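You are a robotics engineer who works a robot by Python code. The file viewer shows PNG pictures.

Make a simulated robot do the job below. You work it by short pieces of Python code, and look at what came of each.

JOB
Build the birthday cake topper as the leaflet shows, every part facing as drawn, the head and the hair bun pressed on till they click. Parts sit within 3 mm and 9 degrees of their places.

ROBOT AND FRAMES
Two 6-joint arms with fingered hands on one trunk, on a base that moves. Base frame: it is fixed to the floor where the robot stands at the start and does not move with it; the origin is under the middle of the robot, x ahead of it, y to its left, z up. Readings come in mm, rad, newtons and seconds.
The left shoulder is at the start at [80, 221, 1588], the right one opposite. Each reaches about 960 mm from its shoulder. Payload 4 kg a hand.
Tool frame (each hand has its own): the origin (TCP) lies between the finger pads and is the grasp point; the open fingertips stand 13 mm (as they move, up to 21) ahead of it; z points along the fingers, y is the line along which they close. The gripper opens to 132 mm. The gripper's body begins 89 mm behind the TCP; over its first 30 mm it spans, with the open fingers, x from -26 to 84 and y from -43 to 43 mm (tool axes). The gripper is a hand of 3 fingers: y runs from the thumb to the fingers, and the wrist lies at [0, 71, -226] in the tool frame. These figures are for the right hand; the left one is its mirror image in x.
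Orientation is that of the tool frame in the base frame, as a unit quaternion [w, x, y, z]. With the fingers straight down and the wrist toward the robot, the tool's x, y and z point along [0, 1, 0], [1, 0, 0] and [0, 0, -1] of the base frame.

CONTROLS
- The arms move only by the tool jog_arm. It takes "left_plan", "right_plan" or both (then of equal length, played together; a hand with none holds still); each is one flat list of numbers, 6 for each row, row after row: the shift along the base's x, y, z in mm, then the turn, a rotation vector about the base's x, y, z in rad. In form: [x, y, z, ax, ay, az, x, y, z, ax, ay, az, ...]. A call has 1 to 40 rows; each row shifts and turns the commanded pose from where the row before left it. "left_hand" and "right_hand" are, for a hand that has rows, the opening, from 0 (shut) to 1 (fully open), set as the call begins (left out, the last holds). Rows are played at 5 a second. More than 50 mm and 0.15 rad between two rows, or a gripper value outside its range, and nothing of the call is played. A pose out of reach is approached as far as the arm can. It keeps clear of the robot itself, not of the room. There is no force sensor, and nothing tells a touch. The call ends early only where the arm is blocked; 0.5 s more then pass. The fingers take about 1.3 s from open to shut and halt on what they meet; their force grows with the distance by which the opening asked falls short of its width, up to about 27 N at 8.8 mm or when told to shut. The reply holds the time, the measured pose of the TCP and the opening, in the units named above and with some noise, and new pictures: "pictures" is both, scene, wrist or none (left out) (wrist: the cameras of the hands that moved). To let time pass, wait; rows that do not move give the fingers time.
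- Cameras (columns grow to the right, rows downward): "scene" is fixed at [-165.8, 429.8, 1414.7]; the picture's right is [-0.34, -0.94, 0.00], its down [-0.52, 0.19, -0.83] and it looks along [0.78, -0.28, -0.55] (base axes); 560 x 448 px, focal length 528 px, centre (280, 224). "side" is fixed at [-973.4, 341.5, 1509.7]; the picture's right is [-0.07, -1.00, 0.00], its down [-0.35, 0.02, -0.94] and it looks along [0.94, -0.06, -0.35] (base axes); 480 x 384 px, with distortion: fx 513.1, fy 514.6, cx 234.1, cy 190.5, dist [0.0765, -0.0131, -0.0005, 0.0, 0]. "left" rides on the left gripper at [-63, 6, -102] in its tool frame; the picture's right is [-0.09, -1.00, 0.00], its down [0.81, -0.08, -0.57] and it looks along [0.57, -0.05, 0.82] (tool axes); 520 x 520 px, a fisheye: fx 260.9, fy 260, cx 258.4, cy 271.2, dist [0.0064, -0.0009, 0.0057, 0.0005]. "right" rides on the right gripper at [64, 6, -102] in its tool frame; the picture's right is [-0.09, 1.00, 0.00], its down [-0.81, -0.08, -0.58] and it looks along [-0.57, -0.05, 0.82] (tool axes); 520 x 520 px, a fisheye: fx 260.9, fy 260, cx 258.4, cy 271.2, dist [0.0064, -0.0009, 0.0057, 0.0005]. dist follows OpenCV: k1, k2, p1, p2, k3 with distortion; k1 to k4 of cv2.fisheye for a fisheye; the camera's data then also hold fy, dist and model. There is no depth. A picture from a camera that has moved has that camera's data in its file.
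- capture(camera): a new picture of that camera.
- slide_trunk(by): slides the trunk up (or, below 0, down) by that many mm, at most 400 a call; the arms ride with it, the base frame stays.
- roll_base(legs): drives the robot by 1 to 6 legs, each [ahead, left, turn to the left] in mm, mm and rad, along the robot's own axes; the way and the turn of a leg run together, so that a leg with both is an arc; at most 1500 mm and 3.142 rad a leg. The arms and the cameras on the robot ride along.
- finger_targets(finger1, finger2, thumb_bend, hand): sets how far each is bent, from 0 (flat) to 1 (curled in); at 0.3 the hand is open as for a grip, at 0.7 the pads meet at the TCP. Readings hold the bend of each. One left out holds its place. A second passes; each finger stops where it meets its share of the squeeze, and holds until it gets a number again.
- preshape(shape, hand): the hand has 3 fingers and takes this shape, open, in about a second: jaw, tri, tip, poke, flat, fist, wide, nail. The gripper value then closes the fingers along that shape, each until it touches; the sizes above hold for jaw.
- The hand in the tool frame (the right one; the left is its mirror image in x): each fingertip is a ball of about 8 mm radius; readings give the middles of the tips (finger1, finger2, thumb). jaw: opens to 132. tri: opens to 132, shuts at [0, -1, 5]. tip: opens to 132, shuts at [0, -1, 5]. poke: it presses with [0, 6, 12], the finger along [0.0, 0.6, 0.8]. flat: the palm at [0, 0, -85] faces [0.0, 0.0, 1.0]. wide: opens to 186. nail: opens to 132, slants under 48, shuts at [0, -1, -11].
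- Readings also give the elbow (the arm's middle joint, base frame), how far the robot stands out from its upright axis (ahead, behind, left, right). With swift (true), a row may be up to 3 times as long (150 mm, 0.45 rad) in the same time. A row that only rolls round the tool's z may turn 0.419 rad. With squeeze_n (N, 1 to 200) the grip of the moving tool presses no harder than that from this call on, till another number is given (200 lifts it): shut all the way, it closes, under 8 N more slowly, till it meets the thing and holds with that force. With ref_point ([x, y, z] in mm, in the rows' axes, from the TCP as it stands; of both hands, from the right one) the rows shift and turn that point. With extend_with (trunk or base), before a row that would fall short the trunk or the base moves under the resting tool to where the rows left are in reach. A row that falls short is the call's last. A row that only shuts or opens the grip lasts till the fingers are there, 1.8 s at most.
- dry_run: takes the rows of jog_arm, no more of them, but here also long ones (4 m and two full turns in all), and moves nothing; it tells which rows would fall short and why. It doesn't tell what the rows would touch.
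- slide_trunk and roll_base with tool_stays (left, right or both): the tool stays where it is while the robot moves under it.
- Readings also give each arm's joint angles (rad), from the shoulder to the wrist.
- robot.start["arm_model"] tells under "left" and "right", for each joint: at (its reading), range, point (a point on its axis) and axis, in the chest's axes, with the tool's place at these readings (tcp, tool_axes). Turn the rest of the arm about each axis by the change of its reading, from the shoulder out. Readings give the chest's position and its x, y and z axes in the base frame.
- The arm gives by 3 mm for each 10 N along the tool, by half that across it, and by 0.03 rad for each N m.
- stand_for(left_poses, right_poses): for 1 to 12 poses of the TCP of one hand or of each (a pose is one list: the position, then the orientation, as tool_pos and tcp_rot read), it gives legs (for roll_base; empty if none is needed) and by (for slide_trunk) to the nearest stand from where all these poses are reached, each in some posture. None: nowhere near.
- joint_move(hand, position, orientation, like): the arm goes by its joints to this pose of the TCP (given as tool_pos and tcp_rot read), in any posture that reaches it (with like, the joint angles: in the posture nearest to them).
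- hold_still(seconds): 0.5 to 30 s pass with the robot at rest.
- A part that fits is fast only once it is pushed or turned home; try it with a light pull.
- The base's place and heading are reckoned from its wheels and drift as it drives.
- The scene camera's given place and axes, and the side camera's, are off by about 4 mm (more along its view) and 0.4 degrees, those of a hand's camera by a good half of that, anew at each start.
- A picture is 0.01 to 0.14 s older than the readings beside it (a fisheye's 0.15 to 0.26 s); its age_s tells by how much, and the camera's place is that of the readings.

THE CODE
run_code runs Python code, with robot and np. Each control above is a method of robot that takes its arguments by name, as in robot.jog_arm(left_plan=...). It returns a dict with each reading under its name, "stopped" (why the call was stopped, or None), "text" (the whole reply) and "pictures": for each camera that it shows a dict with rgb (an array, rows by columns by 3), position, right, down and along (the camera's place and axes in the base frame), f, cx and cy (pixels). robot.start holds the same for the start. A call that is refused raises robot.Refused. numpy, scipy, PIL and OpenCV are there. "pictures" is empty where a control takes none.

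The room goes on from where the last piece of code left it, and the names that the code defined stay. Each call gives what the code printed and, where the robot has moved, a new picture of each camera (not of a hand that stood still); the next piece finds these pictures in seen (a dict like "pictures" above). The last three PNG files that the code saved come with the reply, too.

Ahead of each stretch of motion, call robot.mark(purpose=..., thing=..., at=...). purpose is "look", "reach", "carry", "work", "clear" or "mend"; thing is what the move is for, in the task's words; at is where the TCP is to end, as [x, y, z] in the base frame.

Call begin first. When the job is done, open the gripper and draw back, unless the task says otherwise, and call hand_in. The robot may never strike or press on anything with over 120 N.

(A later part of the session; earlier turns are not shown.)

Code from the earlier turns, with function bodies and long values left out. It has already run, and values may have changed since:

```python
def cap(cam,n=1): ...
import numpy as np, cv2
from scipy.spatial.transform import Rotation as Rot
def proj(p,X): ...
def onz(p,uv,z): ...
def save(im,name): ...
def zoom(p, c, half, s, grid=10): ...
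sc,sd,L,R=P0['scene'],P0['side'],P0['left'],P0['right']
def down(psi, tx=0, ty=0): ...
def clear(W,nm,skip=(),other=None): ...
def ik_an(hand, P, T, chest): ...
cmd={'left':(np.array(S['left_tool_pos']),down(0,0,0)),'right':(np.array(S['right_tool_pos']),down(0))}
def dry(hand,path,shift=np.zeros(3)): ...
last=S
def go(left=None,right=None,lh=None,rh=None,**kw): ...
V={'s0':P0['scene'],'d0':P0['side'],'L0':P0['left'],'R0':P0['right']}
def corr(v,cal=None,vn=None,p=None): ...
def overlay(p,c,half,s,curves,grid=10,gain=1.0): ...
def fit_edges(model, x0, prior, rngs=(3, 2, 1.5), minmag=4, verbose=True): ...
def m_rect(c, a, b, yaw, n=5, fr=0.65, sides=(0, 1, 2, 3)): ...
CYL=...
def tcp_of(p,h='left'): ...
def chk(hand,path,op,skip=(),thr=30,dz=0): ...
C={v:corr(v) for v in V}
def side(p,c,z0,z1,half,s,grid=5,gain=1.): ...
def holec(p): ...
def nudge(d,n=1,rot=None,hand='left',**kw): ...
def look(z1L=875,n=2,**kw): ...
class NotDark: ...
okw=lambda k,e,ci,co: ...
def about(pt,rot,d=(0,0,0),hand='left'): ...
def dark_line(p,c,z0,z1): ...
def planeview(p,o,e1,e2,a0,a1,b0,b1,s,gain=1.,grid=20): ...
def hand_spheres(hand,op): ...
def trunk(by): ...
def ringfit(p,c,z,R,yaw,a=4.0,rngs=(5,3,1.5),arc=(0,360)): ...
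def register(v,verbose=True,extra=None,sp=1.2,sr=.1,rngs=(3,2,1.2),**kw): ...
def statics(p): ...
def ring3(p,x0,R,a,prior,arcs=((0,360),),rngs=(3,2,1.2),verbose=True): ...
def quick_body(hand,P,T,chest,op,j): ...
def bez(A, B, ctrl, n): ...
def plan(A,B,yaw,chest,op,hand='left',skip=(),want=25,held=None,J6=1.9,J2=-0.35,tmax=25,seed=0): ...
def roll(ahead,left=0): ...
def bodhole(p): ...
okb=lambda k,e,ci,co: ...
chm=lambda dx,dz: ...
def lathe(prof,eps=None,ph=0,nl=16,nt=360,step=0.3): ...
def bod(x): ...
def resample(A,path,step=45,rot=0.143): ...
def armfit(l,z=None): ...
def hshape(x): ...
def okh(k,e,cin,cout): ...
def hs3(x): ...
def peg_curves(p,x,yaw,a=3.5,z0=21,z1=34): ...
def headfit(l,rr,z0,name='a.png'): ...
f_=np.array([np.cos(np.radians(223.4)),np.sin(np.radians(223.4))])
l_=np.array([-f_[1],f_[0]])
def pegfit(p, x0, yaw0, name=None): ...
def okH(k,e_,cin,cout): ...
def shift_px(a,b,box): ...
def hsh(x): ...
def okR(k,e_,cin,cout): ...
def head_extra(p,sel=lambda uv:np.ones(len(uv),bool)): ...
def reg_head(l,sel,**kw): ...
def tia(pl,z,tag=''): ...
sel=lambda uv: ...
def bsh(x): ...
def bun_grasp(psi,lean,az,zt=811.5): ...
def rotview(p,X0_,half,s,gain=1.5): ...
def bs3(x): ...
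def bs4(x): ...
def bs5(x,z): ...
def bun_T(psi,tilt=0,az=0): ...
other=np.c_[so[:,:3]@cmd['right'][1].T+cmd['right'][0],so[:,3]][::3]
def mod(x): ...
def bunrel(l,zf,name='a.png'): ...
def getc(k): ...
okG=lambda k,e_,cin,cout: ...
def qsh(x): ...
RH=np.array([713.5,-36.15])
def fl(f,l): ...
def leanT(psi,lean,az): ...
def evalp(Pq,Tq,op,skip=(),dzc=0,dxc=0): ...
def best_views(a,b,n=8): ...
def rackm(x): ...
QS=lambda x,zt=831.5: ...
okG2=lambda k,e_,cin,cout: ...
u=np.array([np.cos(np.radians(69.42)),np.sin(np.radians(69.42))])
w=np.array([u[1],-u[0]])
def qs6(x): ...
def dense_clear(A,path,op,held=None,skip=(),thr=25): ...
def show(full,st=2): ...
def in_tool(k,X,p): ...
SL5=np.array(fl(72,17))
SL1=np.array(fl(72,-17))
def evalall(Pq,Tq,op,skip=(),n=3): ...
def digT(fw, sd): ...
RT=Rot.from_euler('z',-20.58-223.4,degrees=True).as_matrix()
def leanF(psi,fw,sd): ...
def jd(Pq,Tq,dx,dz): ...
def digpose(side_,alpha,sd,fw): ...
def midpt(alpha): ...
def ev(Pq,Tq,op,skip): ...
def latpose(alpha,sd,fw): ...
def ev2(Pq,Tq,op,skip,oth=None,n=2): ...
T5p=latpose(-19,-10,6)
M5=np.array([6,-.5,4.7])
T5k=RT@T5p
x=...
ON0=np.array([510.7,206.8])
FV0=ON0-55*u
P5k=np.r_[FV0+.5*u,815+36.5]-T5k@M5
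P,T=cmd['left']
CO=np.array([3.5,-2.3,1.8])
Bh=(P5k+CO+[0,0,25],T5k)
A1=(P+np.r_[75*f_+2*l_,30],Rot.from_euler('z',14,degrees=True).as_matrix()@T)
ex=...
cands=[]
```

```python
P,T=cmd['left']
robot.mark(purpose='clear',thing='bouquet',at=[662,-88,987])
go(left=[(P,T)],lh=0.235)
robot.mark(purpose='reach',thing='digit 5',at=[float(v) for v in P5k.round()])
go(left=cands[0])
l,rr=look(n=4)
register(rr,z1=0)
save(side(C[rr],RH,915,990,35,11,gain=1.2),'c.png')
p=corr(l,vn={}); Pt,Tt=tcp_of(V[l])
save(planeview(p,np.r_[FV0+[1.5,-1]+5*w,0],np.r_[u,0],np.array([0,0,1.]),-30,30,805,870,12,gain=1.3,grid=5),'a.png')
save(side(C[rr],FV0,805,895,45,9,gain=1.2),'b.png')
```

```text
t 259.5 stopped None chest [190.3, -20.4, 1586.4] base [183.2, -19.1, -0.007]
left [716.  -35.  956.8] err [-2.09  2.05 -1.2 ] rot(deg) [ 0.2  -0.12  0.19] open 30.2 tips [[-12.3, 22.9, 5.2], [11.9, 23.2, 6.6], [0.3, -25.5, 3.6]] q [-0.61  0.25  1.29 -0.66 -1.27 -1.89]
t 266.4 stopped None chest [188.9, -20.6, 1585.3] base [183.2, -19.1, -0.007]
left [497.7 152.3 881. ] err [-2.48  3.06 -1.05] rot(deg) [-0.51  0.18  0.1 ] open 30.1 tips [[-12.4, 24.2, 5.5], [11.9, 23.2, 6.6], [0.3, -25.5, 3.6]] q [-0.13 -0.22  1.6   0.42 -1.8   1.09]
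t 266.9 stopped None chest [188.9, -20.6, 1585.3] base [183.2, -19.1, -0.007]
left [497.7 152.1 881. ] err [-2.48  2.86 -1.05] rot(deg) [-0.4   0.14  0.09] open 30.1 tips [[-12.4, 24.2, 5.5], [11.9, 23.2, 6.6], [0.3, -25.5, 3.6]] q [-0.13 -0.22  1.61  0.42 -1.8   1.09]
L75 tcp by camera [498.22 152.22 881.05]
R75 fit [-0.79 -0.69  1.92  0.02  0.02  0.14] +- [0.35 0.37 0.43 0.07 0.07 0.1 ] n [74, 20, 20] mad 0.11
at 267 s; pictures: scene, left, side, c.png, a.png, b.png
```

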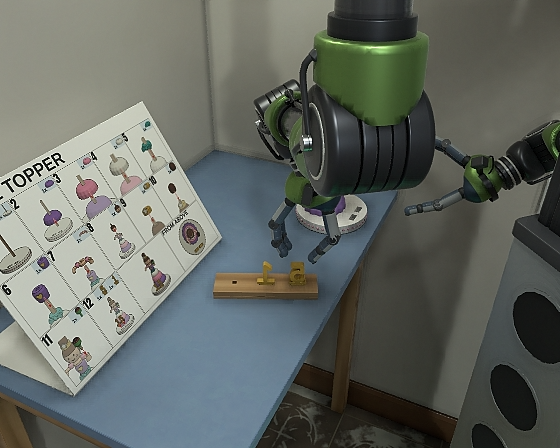

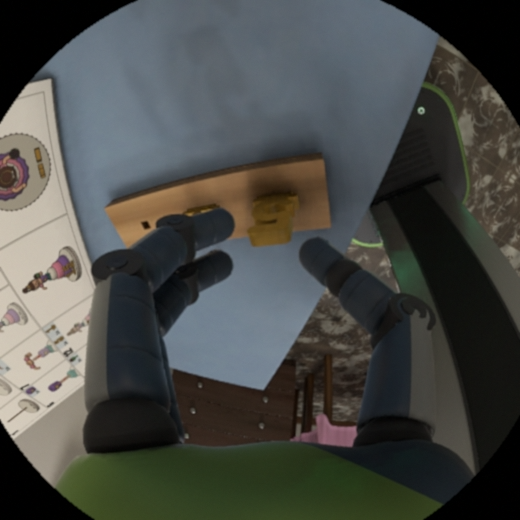

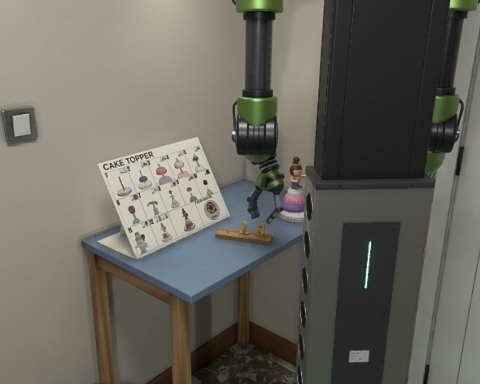

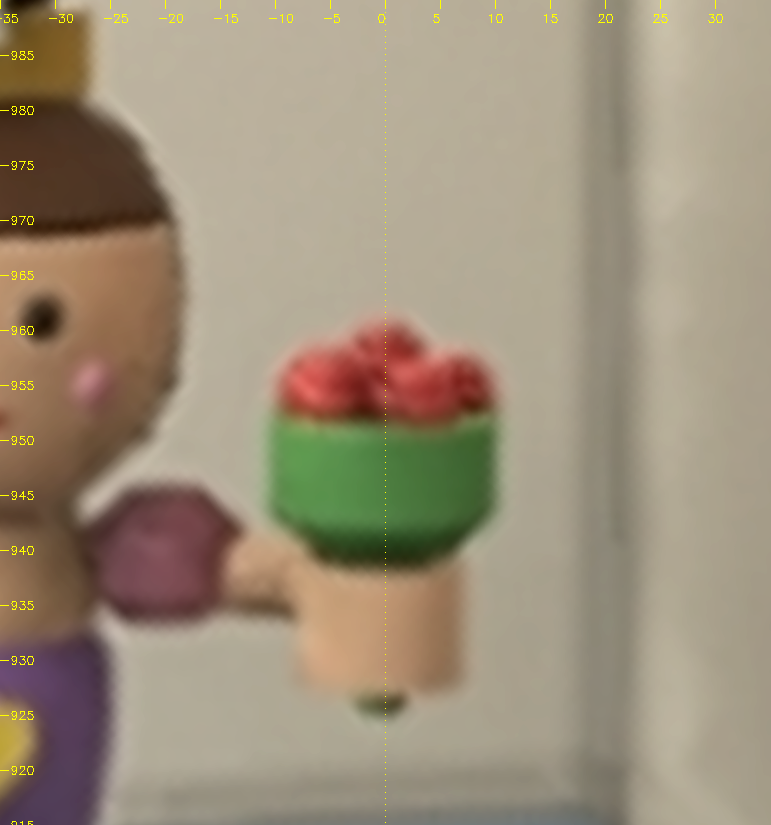

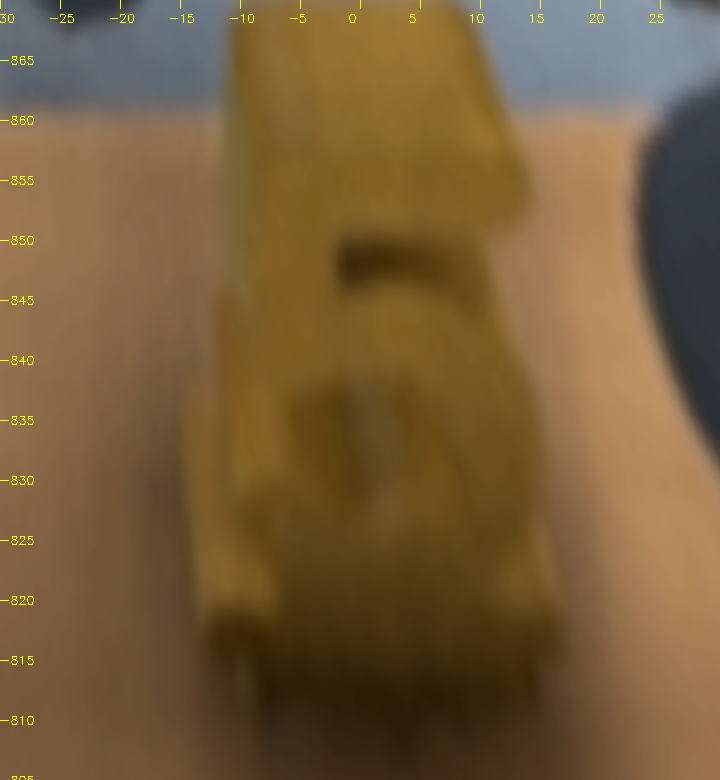

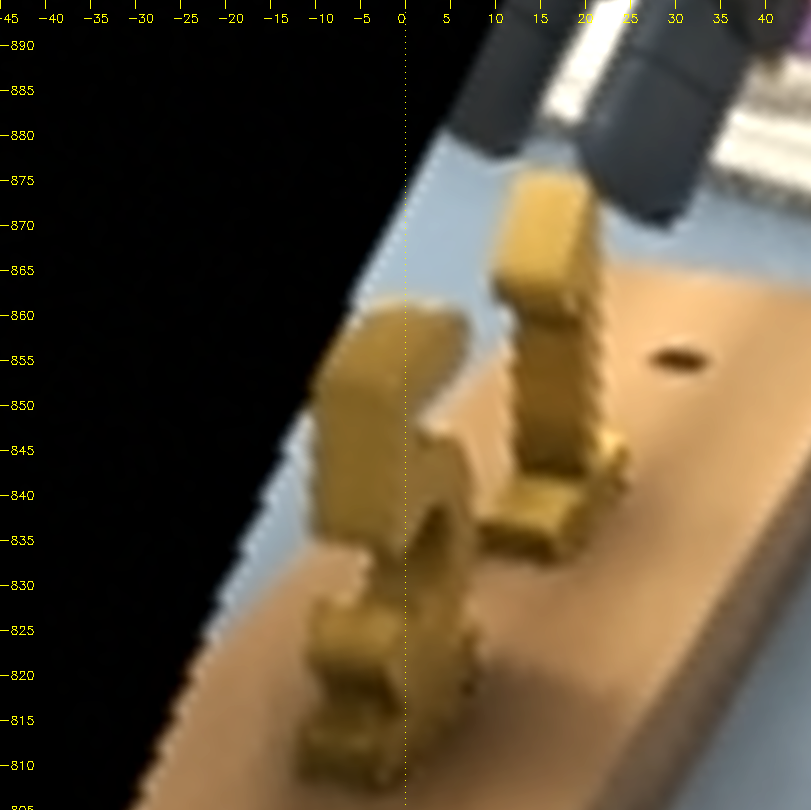

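```python
def rackfit(p,c0,s0,s1,end=None):
    def m(x):
        uu=np.array([np.cos(np.radians(x[1])),np.sin(np.radians(x[1])),0]); ww=np.array([uu[1],-uu[0],0]); c=np.r_[c0+x[0]*w,x[3]]
        o=[]
        for sg,(a,b) in ((1,s0),(-1,s1)):
            s=np.linspace(a,b,20)[:,None]; o.append((p,c+s*uu+sg*x[2]*ww,np.tile(uu,(20,1))))
        t=np.linspace(-20,20,10)[:,None]; o.append((p,c+x[4]*uu+t*ww,np.tile(ww,(10,1))))
        return o
    x=fit_edges(m,[0,69.42,25.9,815,end],[3,1,.1,2,4],rngs=(4,2,1.2),minmag=2); return x,m(x)
c0=FV0+[1.5,-1]+2*u
xr,cur=rackfit(p,c0,(-30,100),(-32,-18),-34.5)
def dig_pts(c,z0,pts):  # (u,n,h) -> world
    pts=np.array(pts,float); return np.c_[c+pts[:,:1]*u+pts[:,1:2]*w,z0+pts[:,2]]
cc=c0+xr[0]*w
box=dig_pts(cc,815,[(a,n,4) for a in np.linspace(-15,15,11) for n in (5,)]+[(a,n,4) for a in (-15,15) for n in np.linspace(-5,5,5)])
top=dig_pts(cc,815,[(a,n,43) for a in np.linspace(-9,9,9) for n in (5,-5)]+[(12.5,n,39.3) for n in np.linspace(-5,5,5)]+[(-11.3,5,h) for h in np.linspace(26,40,6)])
save(overlay(p,(278,210),60,7,[np.vstack([c[1] for c in cur]),box,top],gain=1.8),'a.png')
print(cc,Pt)
```

```text
fit [  0.63  69.47  25.9  815.11 -35.13] +- [0.33 0.07 0.1  0.66 0.07] n [20, 20, 10] mad 0.07
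[494.16 155.96] [498.22 152.22 881.05]
at 267 s; pictures: a.png
```

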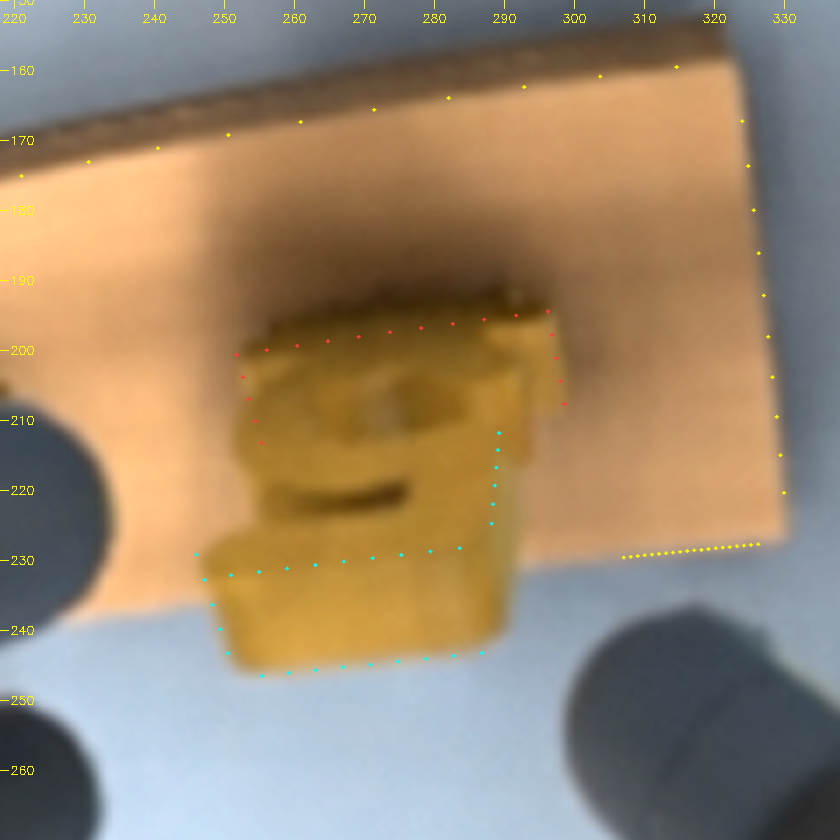

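```python
P,T=cmd['left']
M5=np.array([6,-.6,4.9])
mid=dig_pts(cc,815.1,[(0.45,0,36)])[0]
d=mid-Tt@M5-Pt; print(d)
go(left=[(P+d*[.8,.8,.35],T),(P+d*[1,1,.75],T),(P+d,T)])
l75=l; l,rr=look(n=4)
register(rr,z1=0)
p=corr(l,vn={}); Pt,Tt=tcp_of(V[l])
xr,cur=rackfit(p,cc,(-30,100),(-32,-22),-35.1)
cc2=cc+xr[0]*w+(xr[4]+35.13)*u; z0=xr[3]
tw=np.array(last['left_fingertips'])@Tt.T+Pt
print('tips in digit frame (u,n,h)',np.c_[(tw[:,:2]-cc2)@u,(tw[:,:2]-cc2)@w,tw[:,2]-z0].round(1),last['left_bend'])
box=dig_pts(cc2,z0,[(a,n,4) for a in np.linspace(-15,15,11) for n in (5,)]+[(a,n,4) for a in (-15,15) for n in np.linspace(-5,5,5)])
top=dig_pts(cc2,z0,[(a,n,43) for a in np.linspace(-9,9,9) for n in (5,-5)]+[(12.2,n,39.3) for n in np.linspace(-5,5,5)]+[(-11.3,5,h) for h in np.linspace(26,40,6)])
save(overlay(p,(272,240),65,6.5,[np.vstack([c[1] for c in cur]),box,top],gain=1.8),'a.png')
save(side(C[rr],FV0,805,895,45,9,gain=1.2),'b.png')
```

```text
[  1.33  -0.01 -25.98]
t 267.9 stopped None chest [188.9, -20.6, 1585.3] base [183.2, -19.1, -0.007]
left [501.4 153.4 854.1] err [-0.1   4.17 -1.96] rot(deg) [-0.4   0.14  0.09] open 30.1 tips [[-12.4, 24.2, 5.5], [11.9, 23.2, 6.6], [0.3, -25.5, 3.6]] q [-0.13 -0.19  1.5   0.41 -1.72  1.05]
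t 268.4 stopped None chest [188.9, -20.6, 1585.3] base [183.2, -19.1, -0.007]
left [501.4 153.3 854. ] err [-0.1   4.07 -2.06] rot(deg) [-0.4   0.14  0.09] open 30.1 tips [[-12.4, 24.2, 5.5], [11.9, 23.2, 6.6], [0.3, -25.5, 3.6]] q [-0.13 -0.19  1.5   0.41 -1.72  1.05]
L76 tcp by camera [500.84 151.67 853.96]
R76 fit [-0.85 -0.55  1.85  0.02  0.02  0.11] +- [0.34 0.36 0.43 0.07 0.07 0.1 ] n [74, 20, 20] mad 0.10
fit [  2.23  69.61  25.93 818.25 -35.31] +- [0.44 0.07 0.1  0.84 0.08] n [20, 1, 9] mad 0.09
tips in digit frame (u,n,h) [[ 18.4  24.4  31.5]
 [ 25.    1.1  34. ]
 [-24.7  -3.3  29. ]] [0.61, 0.61, 0.61]
at 268 s; pictures: scene, left, side, a.png, b.png
```

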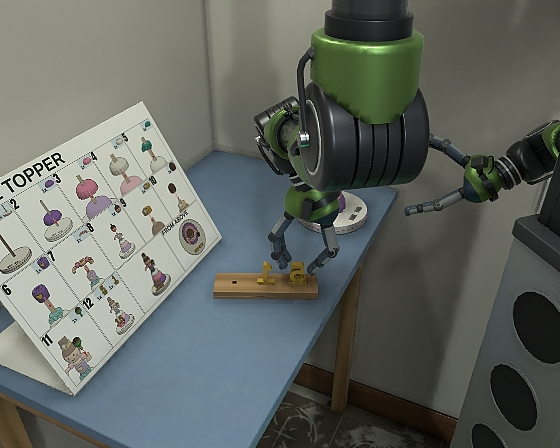

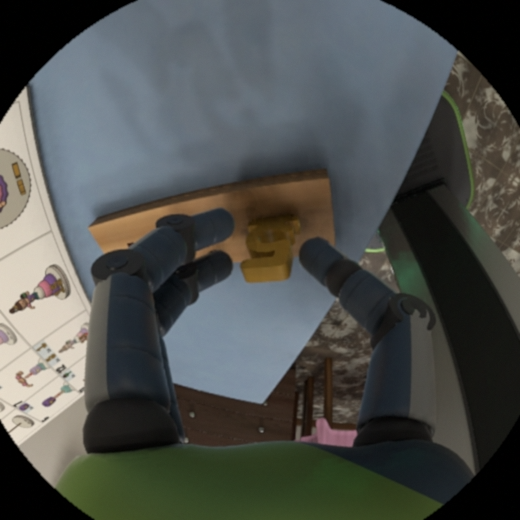

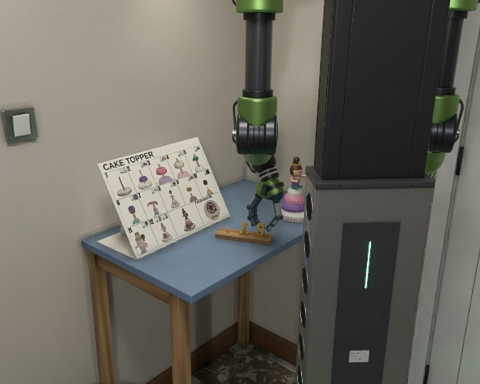

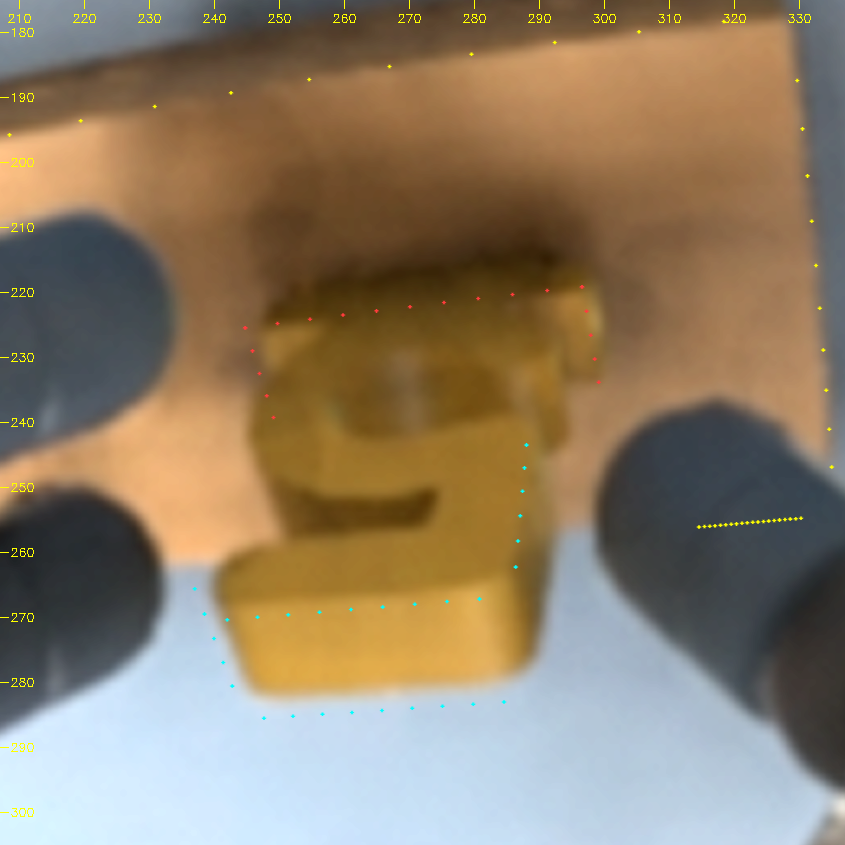

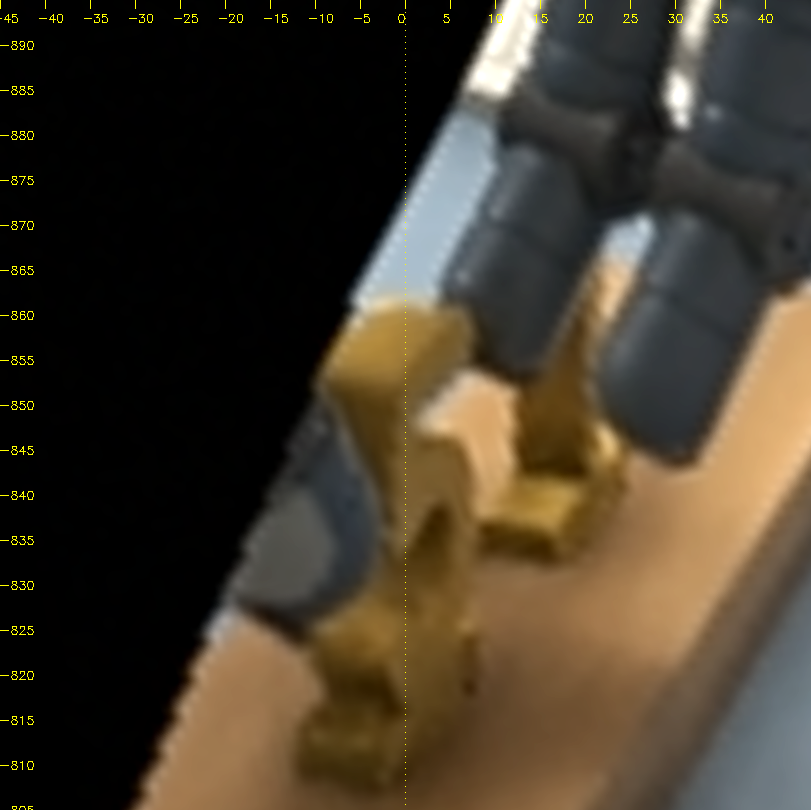

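```python
def seg(a,b,n):
    a,b=np.array(a,float),np.array(b,float); t=np.linspace(0,1,n)[:,None]; return a+(b-a)*t,np.tile((b-a)/np.linalg.norm(b-a),(n,1))
def dframe(x,yaw0):
    # x: centre x,y, base z, yaw, pitch (about u), roll (about n); axes u,n,h
    a=np.radians(yaw0+x[3]); uu=np.array([np.cos(a),np.sin(a),0]); nn=np.array([uu[1],-uu[0],0])
    Q=Rot.from_rotvec(np.radians(x[4]*uu+x[5]*nn)).as_matrix(); return np.array(x[:3]),Q@np.c_[uu,nn,[0,0,1.]]
def dmodel(p,x,yaw0,segs):
    c,Q=dframe(x,yaw0); return [(p,X@Q.T+c,Tn@Q.T) for X,Tn in (seg(*s) for s in segs)]
TH=4.9
S5=[((-7,TH,43),(7,TH,43),10),((-7,-TH,43),(7,-TH,43),10),((-15,-3,4),(-15,3.5,4),5),((15,1,4),(15,4,4),3),((10.5,TH,4),(14,TH,4),3),((-14,TH,4),(-10.5,TH,4),3)]
SR=[((-30,25.9,0),(90,25.9,0),20),((-35.13,-15,0),(-35.13,22,0),10)]
def both(x):
    return dmodel(p75,np.r_[x[:3],x[6],0,0],69.42,[(s[0][:2]+(s[0][2] if s[0][2]<10 else x[7],),s[1][:2]+(s[1][2] if s[1][2]<10 else x[7],),s[2]) for s in S5]+SR+[((-32,-25.9,0),(-18,-25.9,0),8)])+dmodel(p,np.r_[x[3:6],x[6],0,0],69.42,[(s[0][:2]+(s[0][2] if s[0][2]<10 else x[7],),s[1][:2]+(s[1][2] if s[1][2]<10 else x[7],),s[2]) for s in S5]+SR+[((-16.5,-25.9,0),(-13.5,-25.9,0),4),((19,-25.9,0),(21,-25.9,0),3)])
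p75=corr(l75,vn={})
x=fit_edges(both,np.r_[cc,815.1,cc,815.1,0,43],[1,1,.7,1.5,1.5,.7,.5,.7],rngs=(3,2,1.2),minmag=2)
cc2=x[3:5]; z0=x[5]; H5=x[7]
print('tips in digit frame (u,n,h)',np.c_[(tw[:,:2]-cc2)@u,(tw[:,:2]-cc2)@w,tw[:,2]-z0].round(1))
cur=[c[1] for c in both(x) if c[0] is p]
top=dig_pts(cc2,z0,[(12.2,n,H5-3.7) for n in np.linspace(-5,5,5)]+[(-11.3,5,h) for h in np.linspace(26,40,6)])
save(overlay(p,(272,240),65,6.5,[np.vstack(cur),top],gain=1.8),'a.png')
save(planeview(p,np.r_[cc2+TH*w,z0],np.r_[u,0],np.array([0,0,1.]),-25,25,-5,50,14,gain=1.6,grid=5),'b.png')
```

```text
fit [493.97 155.88 814.81 494.75 155.37 814.93   0.06  43.04] +- [0.14 0.09 0.31 0.16 0.08 0.31 0.05 0.15] n [9, 10, 5, 1, 3, 3, 20, 10, 8, 10, 10, 2, 3, 1, 0, 20, 10, 0, 0] mad 0.19
tips in digit frame (u,n,h) [[ 18.6  25.9  34.8]
 [ 25.1   2.5  37.3]
 [-24.6  -1.8  32.3]]
at 268 s; pictures: a.png, b.png
```

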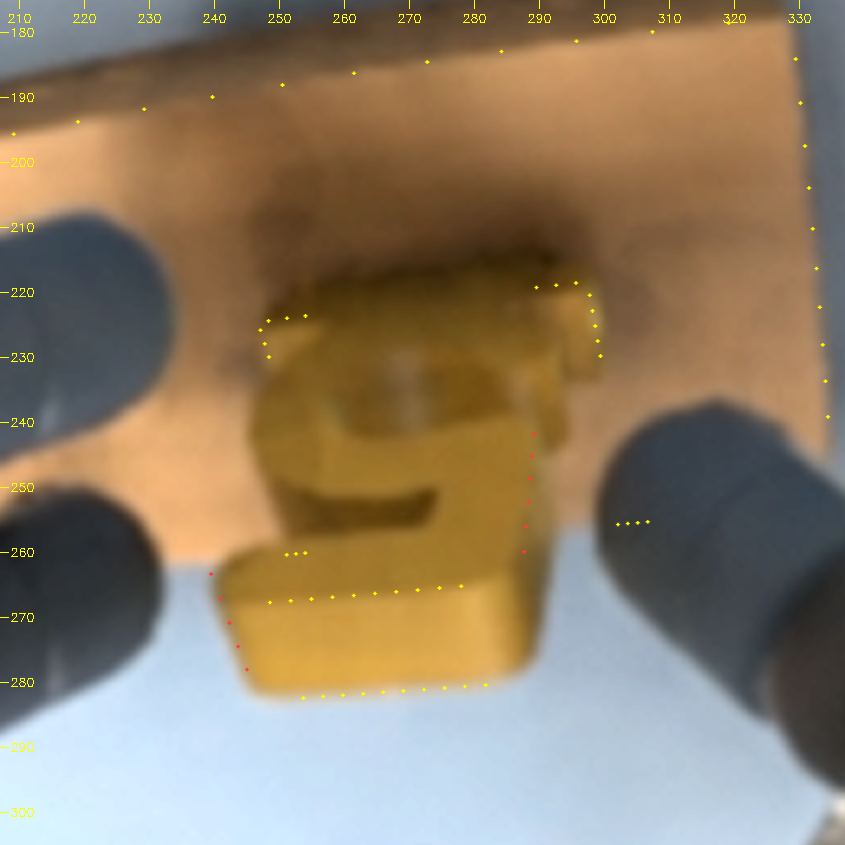

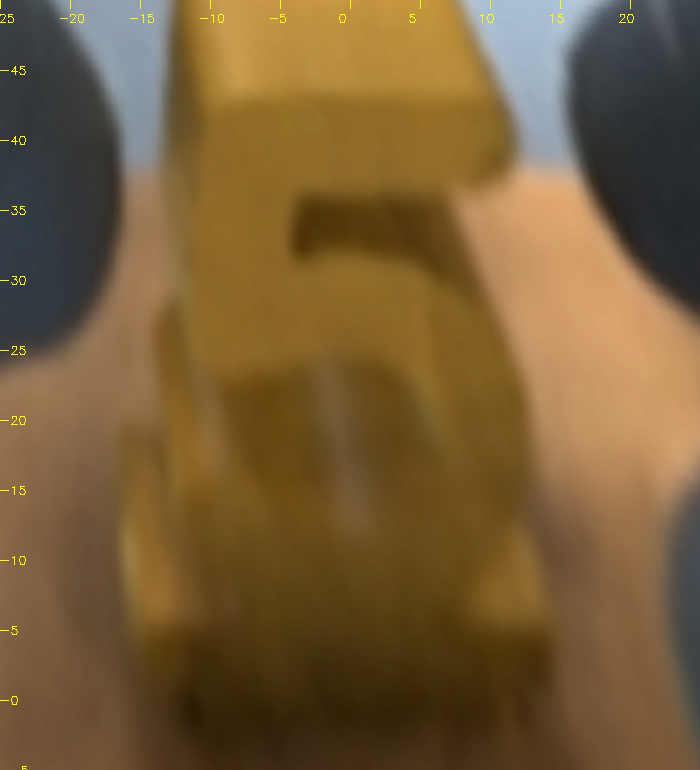

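```python
nudge([0,0,2.0])
r=robot.finger_targets(finger2=0.69,thumb_bend=0.65,hand='left'); print(r['left_bend'],r['left_fingertips'],r['stopped'])
l76=l; l,rr=look(n=4)
register(rr,z1=0)
print(last['left_bend'])
save(np.clip(np.hstack([zoom(V[l76],(270,240),60,5.5),zoom(V[l],(270,240),60,5.5)])*1.6,0,255).astype(np.uint8),'a.png')
save(side(C[rr],FV0,805,895,45,9,gain=1.2),'b.png')
```

```text
t 269.0 stopped None chest [188.9, -20.6, 1585.3] base [183.2, -19.1, -0.007]
left [498.4 151.9 855.5] err [-3.1   2.67 -2.56] rot(deg) [-0.51  0.18  0.1 ] open 30.1 tips [[-12.4, 24.2, 5.5], [11.9, 23.2, 6.6], [0.3, -25.5, 3.6]] q [-0.13 -0.2   1.51  0.41 -1.73  1.06]
[0.61, 0.63, 0.64] [[-12.4, 24.2, 5.5], [12.4, 19.2, 7.7], [0.0, -17.0, 3.9]] None
t 270.8 stopped None chest [188.9, -20.7, 1585.3] base [183.2, -19.1, -0.007]
left [498.5 151.8 855.6] err [-3.    2.57 -2.46] rot(deg) [-0.51  0.18  0.1 ] open 27.5 tips [[-12.4, 24.2, 5.5], [12.4, 19.2, 7.7], [0.0, -17.0, 3.9]] q [-0.13 -0.2   1.51  0.41 -1.73  1.06]
L77 tcp by camera [500.2  153.18 856.69]
R77 fit [-0.8  -0.57  1.76  0.04  0.01  0.11] +- [0.33 0.35 0.42 0.07 0.07 0.09] n [75, 20, 20] mad 0.10
[0.61, 0.63, 0.65]
at 271 s; pictures: scene, left, side, a.png, b.png
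```

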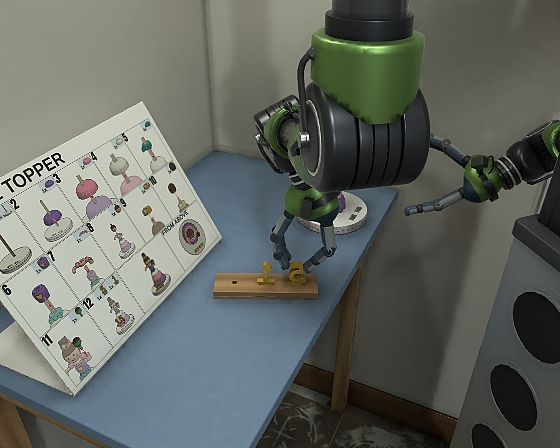

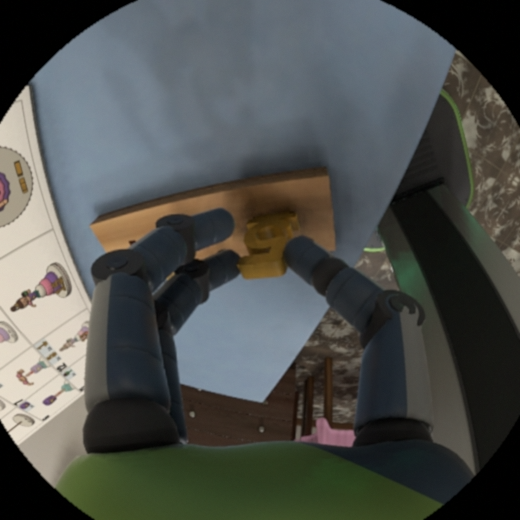

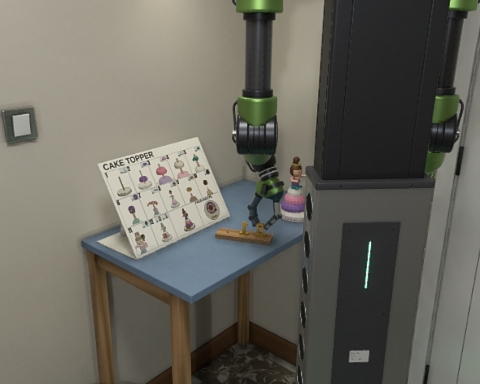

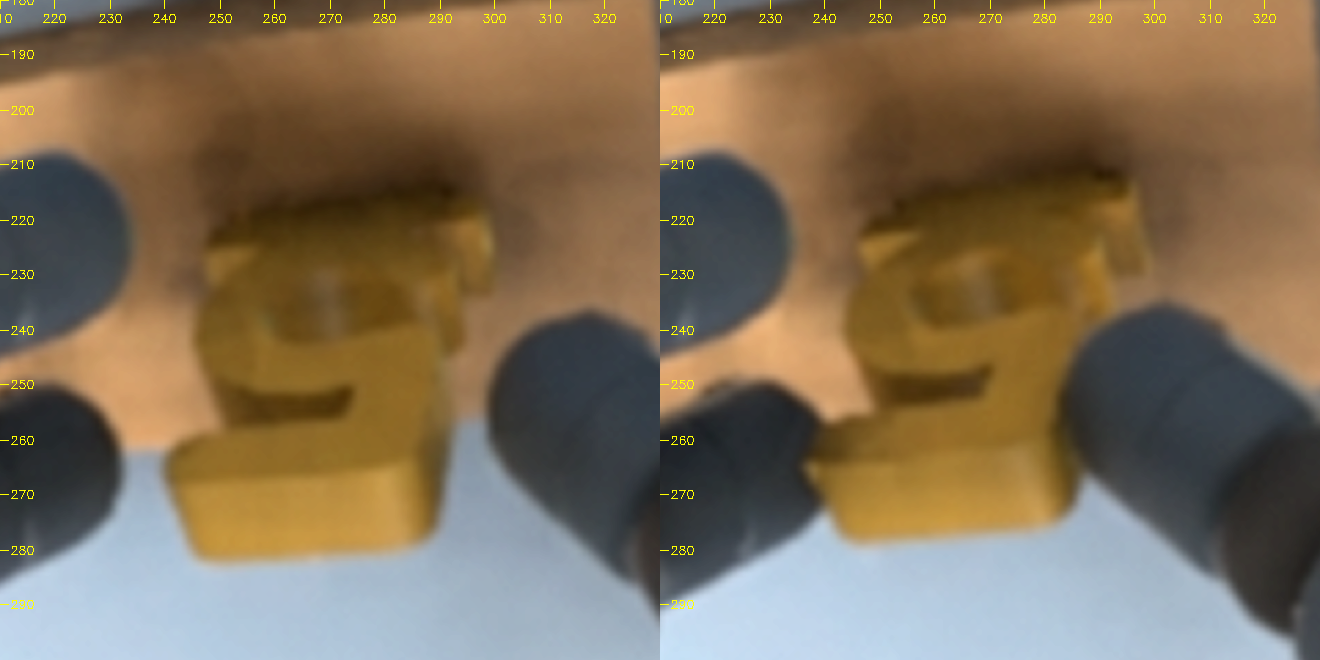

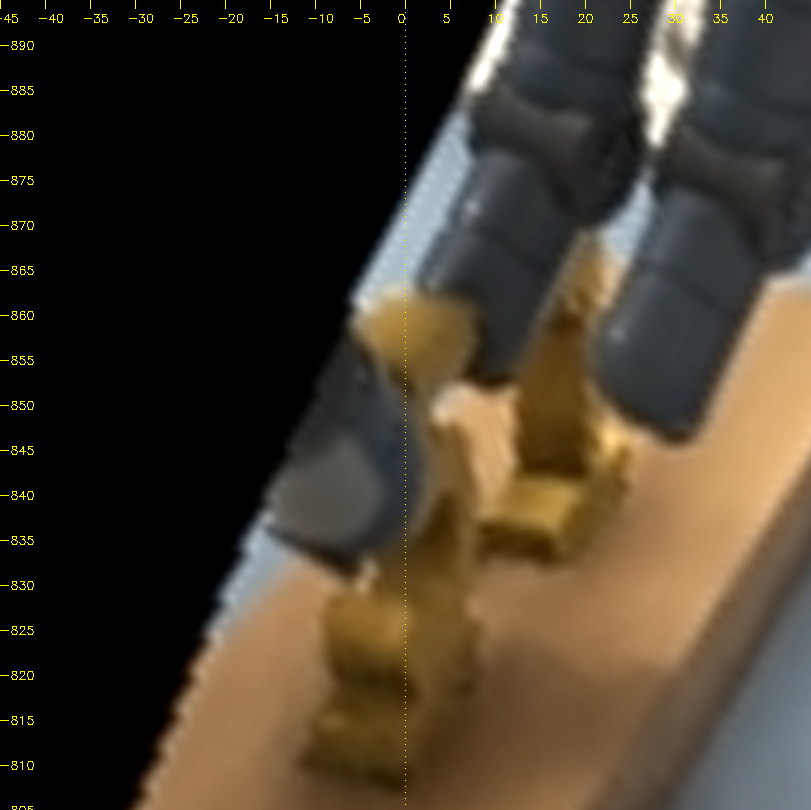

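```python
import inspect
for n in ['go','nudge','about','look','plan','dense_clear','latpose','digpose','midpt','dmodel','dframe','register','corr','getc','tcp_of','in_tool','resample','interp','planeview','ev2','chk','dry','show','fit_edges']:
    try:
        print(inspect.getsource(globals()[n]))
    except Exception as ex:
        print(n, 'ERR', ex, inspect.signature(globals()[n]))
print(cmd)
print({k:v for k,v in last.items() if k not in('text','pictures')})
```

```text
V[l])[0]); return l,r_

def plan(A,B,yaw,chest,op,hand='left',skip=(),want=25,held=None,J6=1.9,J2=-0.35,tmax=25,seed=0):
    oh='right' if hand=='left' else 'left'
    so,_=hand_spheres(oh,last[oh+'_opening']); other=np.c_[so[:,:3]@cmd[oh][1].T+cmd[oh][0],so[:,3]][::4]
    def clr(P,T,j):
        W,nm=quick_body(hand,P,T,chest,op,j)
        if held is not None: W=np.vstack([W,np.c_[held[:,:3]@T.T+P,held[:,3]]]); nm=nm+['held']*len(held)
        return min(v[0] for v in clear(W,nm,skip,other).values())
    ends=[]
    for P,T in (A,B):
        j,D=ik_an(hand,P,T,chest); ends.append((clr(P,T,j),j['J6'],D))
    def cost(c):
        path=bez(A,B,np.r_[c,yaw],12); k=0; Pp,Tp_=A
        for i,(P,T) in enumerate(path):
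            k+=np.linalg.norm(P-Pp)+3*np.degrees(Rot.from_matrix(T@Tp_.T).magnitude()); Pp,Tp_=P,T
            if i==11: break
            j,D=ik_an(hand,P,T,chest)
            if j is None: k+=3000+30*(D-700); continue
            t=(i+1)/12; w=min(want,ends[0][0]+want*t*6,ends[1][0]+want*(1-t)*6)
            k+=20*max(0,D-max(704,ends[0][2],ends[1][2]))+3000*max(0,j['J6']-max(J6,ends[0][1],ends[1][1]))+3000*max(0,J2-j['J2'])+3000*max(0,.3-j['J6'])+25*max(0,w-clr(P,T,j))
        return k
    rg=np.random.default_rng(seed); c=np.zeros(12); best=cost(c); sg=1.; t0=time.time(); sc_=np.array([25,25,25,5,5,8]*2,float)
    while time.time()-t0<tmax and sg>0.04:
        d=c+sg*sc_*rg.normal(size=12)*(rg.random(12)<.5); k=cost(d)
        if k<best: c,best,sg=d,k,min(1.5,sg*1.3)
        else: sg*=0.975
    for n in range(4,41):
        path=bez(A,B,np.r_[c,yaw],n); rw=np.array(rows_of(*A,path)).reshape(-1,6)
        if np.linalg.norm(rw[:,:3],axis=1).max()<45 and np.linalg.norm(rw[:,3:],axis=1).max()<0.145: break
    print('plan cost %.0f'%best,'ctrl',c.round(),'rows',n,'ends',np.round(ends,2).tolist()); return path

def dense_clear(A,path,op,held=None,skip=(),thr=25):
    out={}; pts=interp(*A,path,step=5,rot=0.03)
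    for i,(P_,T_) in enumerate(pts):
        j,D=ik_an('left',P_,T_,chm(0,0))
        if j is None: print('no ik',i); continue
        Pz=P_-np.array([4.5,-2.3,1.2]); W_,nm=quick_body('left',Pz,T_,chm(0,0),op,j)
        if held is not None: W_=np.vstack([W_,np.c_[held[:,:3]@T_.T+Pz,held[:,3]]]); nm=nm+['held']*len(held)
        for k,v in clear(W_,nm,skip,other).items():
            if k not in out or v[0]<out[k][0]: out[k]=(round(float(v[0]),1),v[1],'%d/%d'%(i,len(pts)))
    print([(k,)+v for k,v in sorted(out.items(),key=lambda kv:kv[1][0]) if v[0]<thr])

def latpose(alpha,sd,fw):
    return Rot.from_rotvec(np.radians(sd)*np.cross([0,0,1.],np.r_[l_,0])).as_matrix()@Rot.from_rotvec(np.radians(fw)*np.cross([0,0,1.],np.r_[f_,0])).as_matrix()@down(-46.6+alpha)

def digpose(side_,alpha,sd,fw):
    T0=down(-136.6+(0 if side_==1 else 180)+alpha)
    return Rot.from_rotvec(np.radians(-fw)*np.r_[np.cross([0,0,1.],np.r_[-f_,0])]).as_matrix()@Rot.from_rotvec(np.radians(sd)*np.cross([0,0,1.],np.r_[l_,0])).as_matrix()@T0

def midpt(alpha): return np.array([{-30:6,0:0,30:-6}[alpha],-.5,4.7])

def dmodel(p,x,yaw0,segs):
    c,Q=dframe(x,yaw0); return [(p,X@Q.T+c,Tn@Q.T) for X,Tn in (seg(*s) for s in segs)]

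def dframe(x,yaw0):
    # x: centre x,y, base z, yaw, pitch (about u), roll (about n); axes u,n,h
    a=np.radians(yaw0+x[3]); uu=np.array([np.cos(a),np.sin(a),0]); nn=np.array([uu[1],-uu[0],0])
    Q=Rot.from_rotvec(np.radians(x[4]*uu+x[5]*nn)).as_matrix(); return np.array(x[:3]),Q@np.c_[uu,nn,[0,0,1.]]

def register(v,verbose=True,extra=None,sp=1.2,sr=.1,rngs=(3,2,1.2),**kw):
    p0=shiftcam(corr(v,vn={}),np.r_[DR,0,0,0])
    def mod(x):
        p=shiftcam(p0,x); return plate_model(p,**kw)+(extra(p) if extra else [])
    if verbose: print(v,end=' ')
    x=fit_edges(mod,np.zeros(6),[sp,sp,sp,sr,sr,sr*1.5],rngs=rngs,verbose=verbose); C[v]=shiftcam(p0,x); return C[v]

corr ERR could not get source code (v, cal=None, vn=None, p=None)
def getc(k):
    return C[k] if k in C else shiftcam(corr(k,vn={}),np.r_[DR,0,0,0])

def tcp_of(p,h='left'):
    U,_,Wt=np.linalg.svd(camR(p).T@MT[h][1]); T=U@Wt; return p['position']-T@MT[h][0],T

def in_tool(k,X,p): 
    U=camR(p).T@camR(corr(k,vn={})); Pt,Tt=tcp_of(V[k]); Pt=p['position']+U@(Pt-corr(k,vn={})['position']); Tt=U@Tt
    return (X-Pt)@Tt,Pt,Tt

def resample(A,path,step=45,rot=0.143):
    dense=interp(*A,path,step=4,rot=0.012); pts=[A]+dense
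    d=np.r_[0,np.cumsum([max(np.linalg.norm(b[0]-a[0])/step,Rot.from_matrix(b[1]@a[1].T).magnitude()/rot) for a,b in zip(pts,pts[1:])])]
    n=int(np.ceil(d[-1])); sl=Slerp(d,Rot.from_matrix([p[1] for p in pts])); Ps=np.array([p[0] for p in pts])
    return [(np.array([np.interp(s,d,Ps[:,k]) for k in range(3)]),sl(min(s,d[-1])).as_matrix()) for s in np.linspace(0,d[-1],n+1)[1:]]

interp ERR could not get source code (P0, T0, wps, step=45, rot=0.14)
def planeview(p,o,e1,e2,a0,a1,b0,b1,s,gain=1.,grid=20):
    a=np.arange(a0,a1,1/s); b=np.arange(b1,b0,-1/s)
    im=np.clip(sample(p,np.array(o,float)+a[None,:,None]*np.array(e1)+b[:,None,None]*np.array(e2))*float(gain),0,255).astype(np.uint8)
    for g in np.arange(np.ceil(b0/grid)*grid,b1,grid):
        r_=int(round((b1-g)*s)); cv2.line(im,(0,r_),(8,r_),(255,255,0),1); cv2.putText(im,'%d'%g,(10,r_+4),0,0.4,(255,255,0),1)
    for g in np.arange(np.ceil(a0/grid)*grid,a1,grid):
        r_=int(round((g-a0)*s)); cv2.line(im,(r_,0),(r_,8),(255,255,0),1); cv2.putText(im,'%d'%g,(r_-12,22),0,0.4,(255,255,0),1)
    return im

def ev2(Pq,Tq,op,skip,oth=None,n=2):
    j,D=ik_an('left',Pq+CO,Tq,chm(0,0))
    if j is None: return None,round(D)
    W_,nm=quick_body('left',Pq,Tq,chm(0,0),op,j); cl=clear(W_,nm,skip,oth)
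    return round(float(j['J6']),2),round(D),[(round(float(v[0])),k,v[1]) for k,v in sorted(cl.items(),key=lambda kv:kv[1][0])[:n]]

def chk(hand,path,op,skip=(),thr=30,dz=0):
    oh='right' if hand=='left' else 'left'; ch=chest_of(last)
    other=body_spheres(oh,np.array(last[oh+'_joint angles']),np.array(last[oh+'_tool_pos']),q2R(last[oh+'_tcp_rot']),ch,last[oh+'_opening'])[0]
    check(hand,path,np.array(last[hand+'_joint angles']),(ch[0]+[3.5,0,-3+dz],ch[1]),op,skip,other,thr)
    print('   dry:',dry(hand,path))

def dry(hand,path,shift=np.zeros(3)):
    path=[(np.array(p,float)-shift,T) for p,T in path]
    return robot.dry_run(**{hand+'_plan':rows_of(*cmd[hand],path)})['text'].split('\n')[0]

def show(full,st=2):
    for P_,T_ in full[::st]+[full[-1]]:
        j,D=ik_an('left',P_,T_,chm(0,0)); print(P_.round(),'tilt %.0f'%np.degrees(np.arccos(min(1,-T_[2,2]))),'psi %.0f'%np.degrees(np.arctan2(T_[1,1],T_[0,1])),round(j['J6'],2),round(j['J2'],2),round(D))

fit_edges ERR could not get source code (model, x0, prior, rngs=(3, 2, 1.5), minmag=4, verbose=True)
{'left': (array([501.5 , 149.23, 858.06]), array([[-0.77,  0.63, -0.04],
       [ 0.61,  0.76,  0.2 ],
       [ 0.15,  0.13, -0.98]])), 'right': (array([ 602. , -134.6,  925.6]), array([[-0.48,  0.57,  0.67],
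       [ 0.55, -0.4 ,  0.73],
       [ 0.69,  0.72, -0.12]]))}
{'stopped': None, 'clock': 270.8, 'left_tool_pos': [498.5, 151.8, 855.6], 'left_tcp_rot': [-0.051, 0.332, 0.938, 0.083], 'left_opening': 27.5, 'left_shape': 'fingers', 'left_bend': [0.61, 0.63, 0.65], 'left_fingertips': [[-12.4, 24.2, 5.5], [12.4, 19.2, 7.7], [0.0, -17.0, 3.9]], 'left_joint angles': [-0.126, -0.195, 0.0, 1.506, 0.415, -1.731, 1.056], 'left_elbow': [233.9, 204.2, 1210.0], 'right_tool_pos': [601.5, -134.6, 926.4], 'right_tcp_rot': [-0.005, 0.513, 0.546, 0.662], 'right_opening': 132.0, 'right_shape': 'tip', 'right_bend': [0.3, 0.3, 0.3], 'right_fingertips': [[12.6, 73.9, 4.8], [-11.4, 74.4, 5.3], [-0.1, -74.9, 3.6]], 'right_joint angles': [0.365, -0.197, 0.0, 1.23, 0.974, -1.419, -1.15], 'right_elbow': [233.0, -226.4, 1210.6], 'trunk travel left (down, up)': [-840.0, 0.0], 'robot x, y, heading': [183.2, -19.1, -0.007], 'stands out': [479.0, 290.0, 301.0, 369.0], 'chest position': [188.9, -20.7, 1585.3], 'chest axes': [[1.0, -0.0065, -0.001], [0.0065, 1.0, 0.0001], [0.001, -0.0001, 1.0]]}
at 271 s; pictures: none, as the robot has not moved
```

```python
robot.mark(purpose='carry',thing='digit 5',at=[float(SL5[0]),float(SL5[1]),857.])
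P,T=cmd['left']
r=go(left=[(P+[0,0,4.],T),(P+[0,0,10.],T),(P+[0,0,18.],T)])
l,rr=look()
print(last['left_fingertips'],last['left_bend'])
X=np.r_[FV0,840.]
a=zoom(V[l],proj(V[l],X[None])[0],90,5); b=zoom(V[rr],proj(V[rr],X[None])[0],60,7.5)
save(a,'a'); save(b,'b')
sc=cap('scene',2); save(zoom(sc,proj(sc,X[None])[0],60,7),'c')
```

```text
t 271.9 stopped None chest [188.8, -20.6, 1585.3] base [183.2, -19.1, -0.007]
left [497.6 151.3 875.8] err [-3.9   2.07 -0.26] rot(deg) [-0.4   0.14  0.09] open 27.5 tips [[-12.4, 24.2, 5.5], [12.4, 19.2, 7.7], [0.0, -17.0, 3.9]] q [-0.13 -0.21  1.58  0.42 -1.78  1.08]
t 272.4 stopped None chest [188.9, -20.6, 1585.3] base [183.2, -19.1, -0.007]
left [497.4 151.5 875.8] err [-4.1   2.27 -0.26] rot(deg) [-0.51  0.18  0.1 ] open 27.5 tips [[-12.4, 24.2, 5.5], [12.4, 19.2, 7.7], [0.0, -17.0, 3.9]] q [-0.13 -0.21  1.58  0.42 -1.78  1.08]
L78 tcp by camera [499.99 151.77 875.37]
[[-12.4, 24.2, 5.5], [12.4, 19.2, 7.7], [0.0, -17.0, 3.9]] [0.61, 0.63, 0.66]
Traceback (most recent call last):
  File "code183", line 9, in <module>
    save(a,'a'); save(b,'b')
    ~~~~^^^^^^^
ValueError: unknown file extension:
at 272 s; pictures: scene, left, side
```

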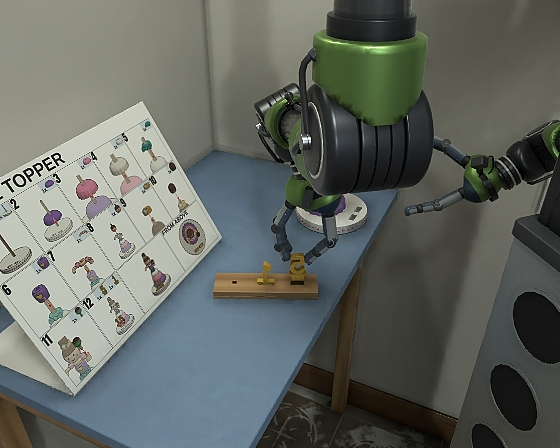

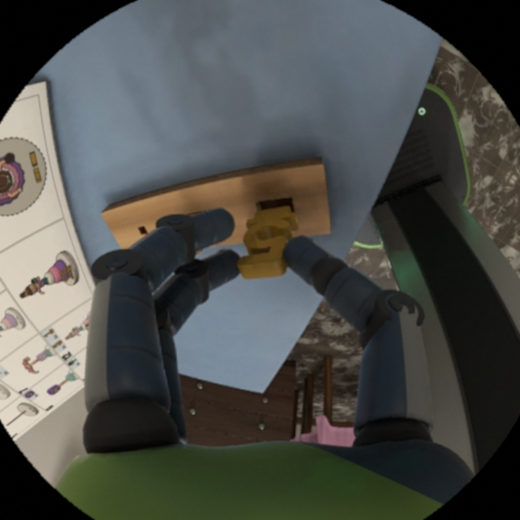

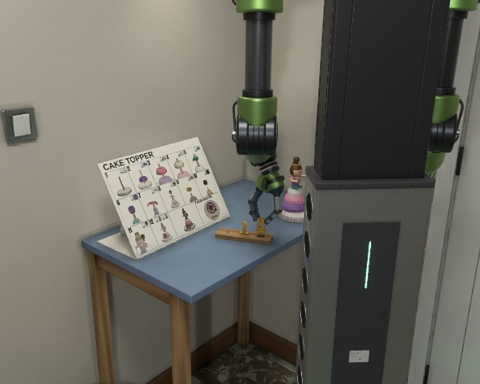

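```python
X=np.r_[FV0,850.]
a=zoom(V[l],proj(V[l],X[None])[0],60,8); save(a,'a.png')
print(proj(V[rr],X[None])[0])
b=zoom(V[rr],proj(V[rr],X[None])[0],40,11); save(b,'b.png')
sc=cap('scene',4); V['S78']=sc; save(zoom(sc,proj(sc,X[None])[0],45,10),'c.png')
```

```text
[32.36 83.16]
at 272 s; pictures: a.png, b.png, c.png
```

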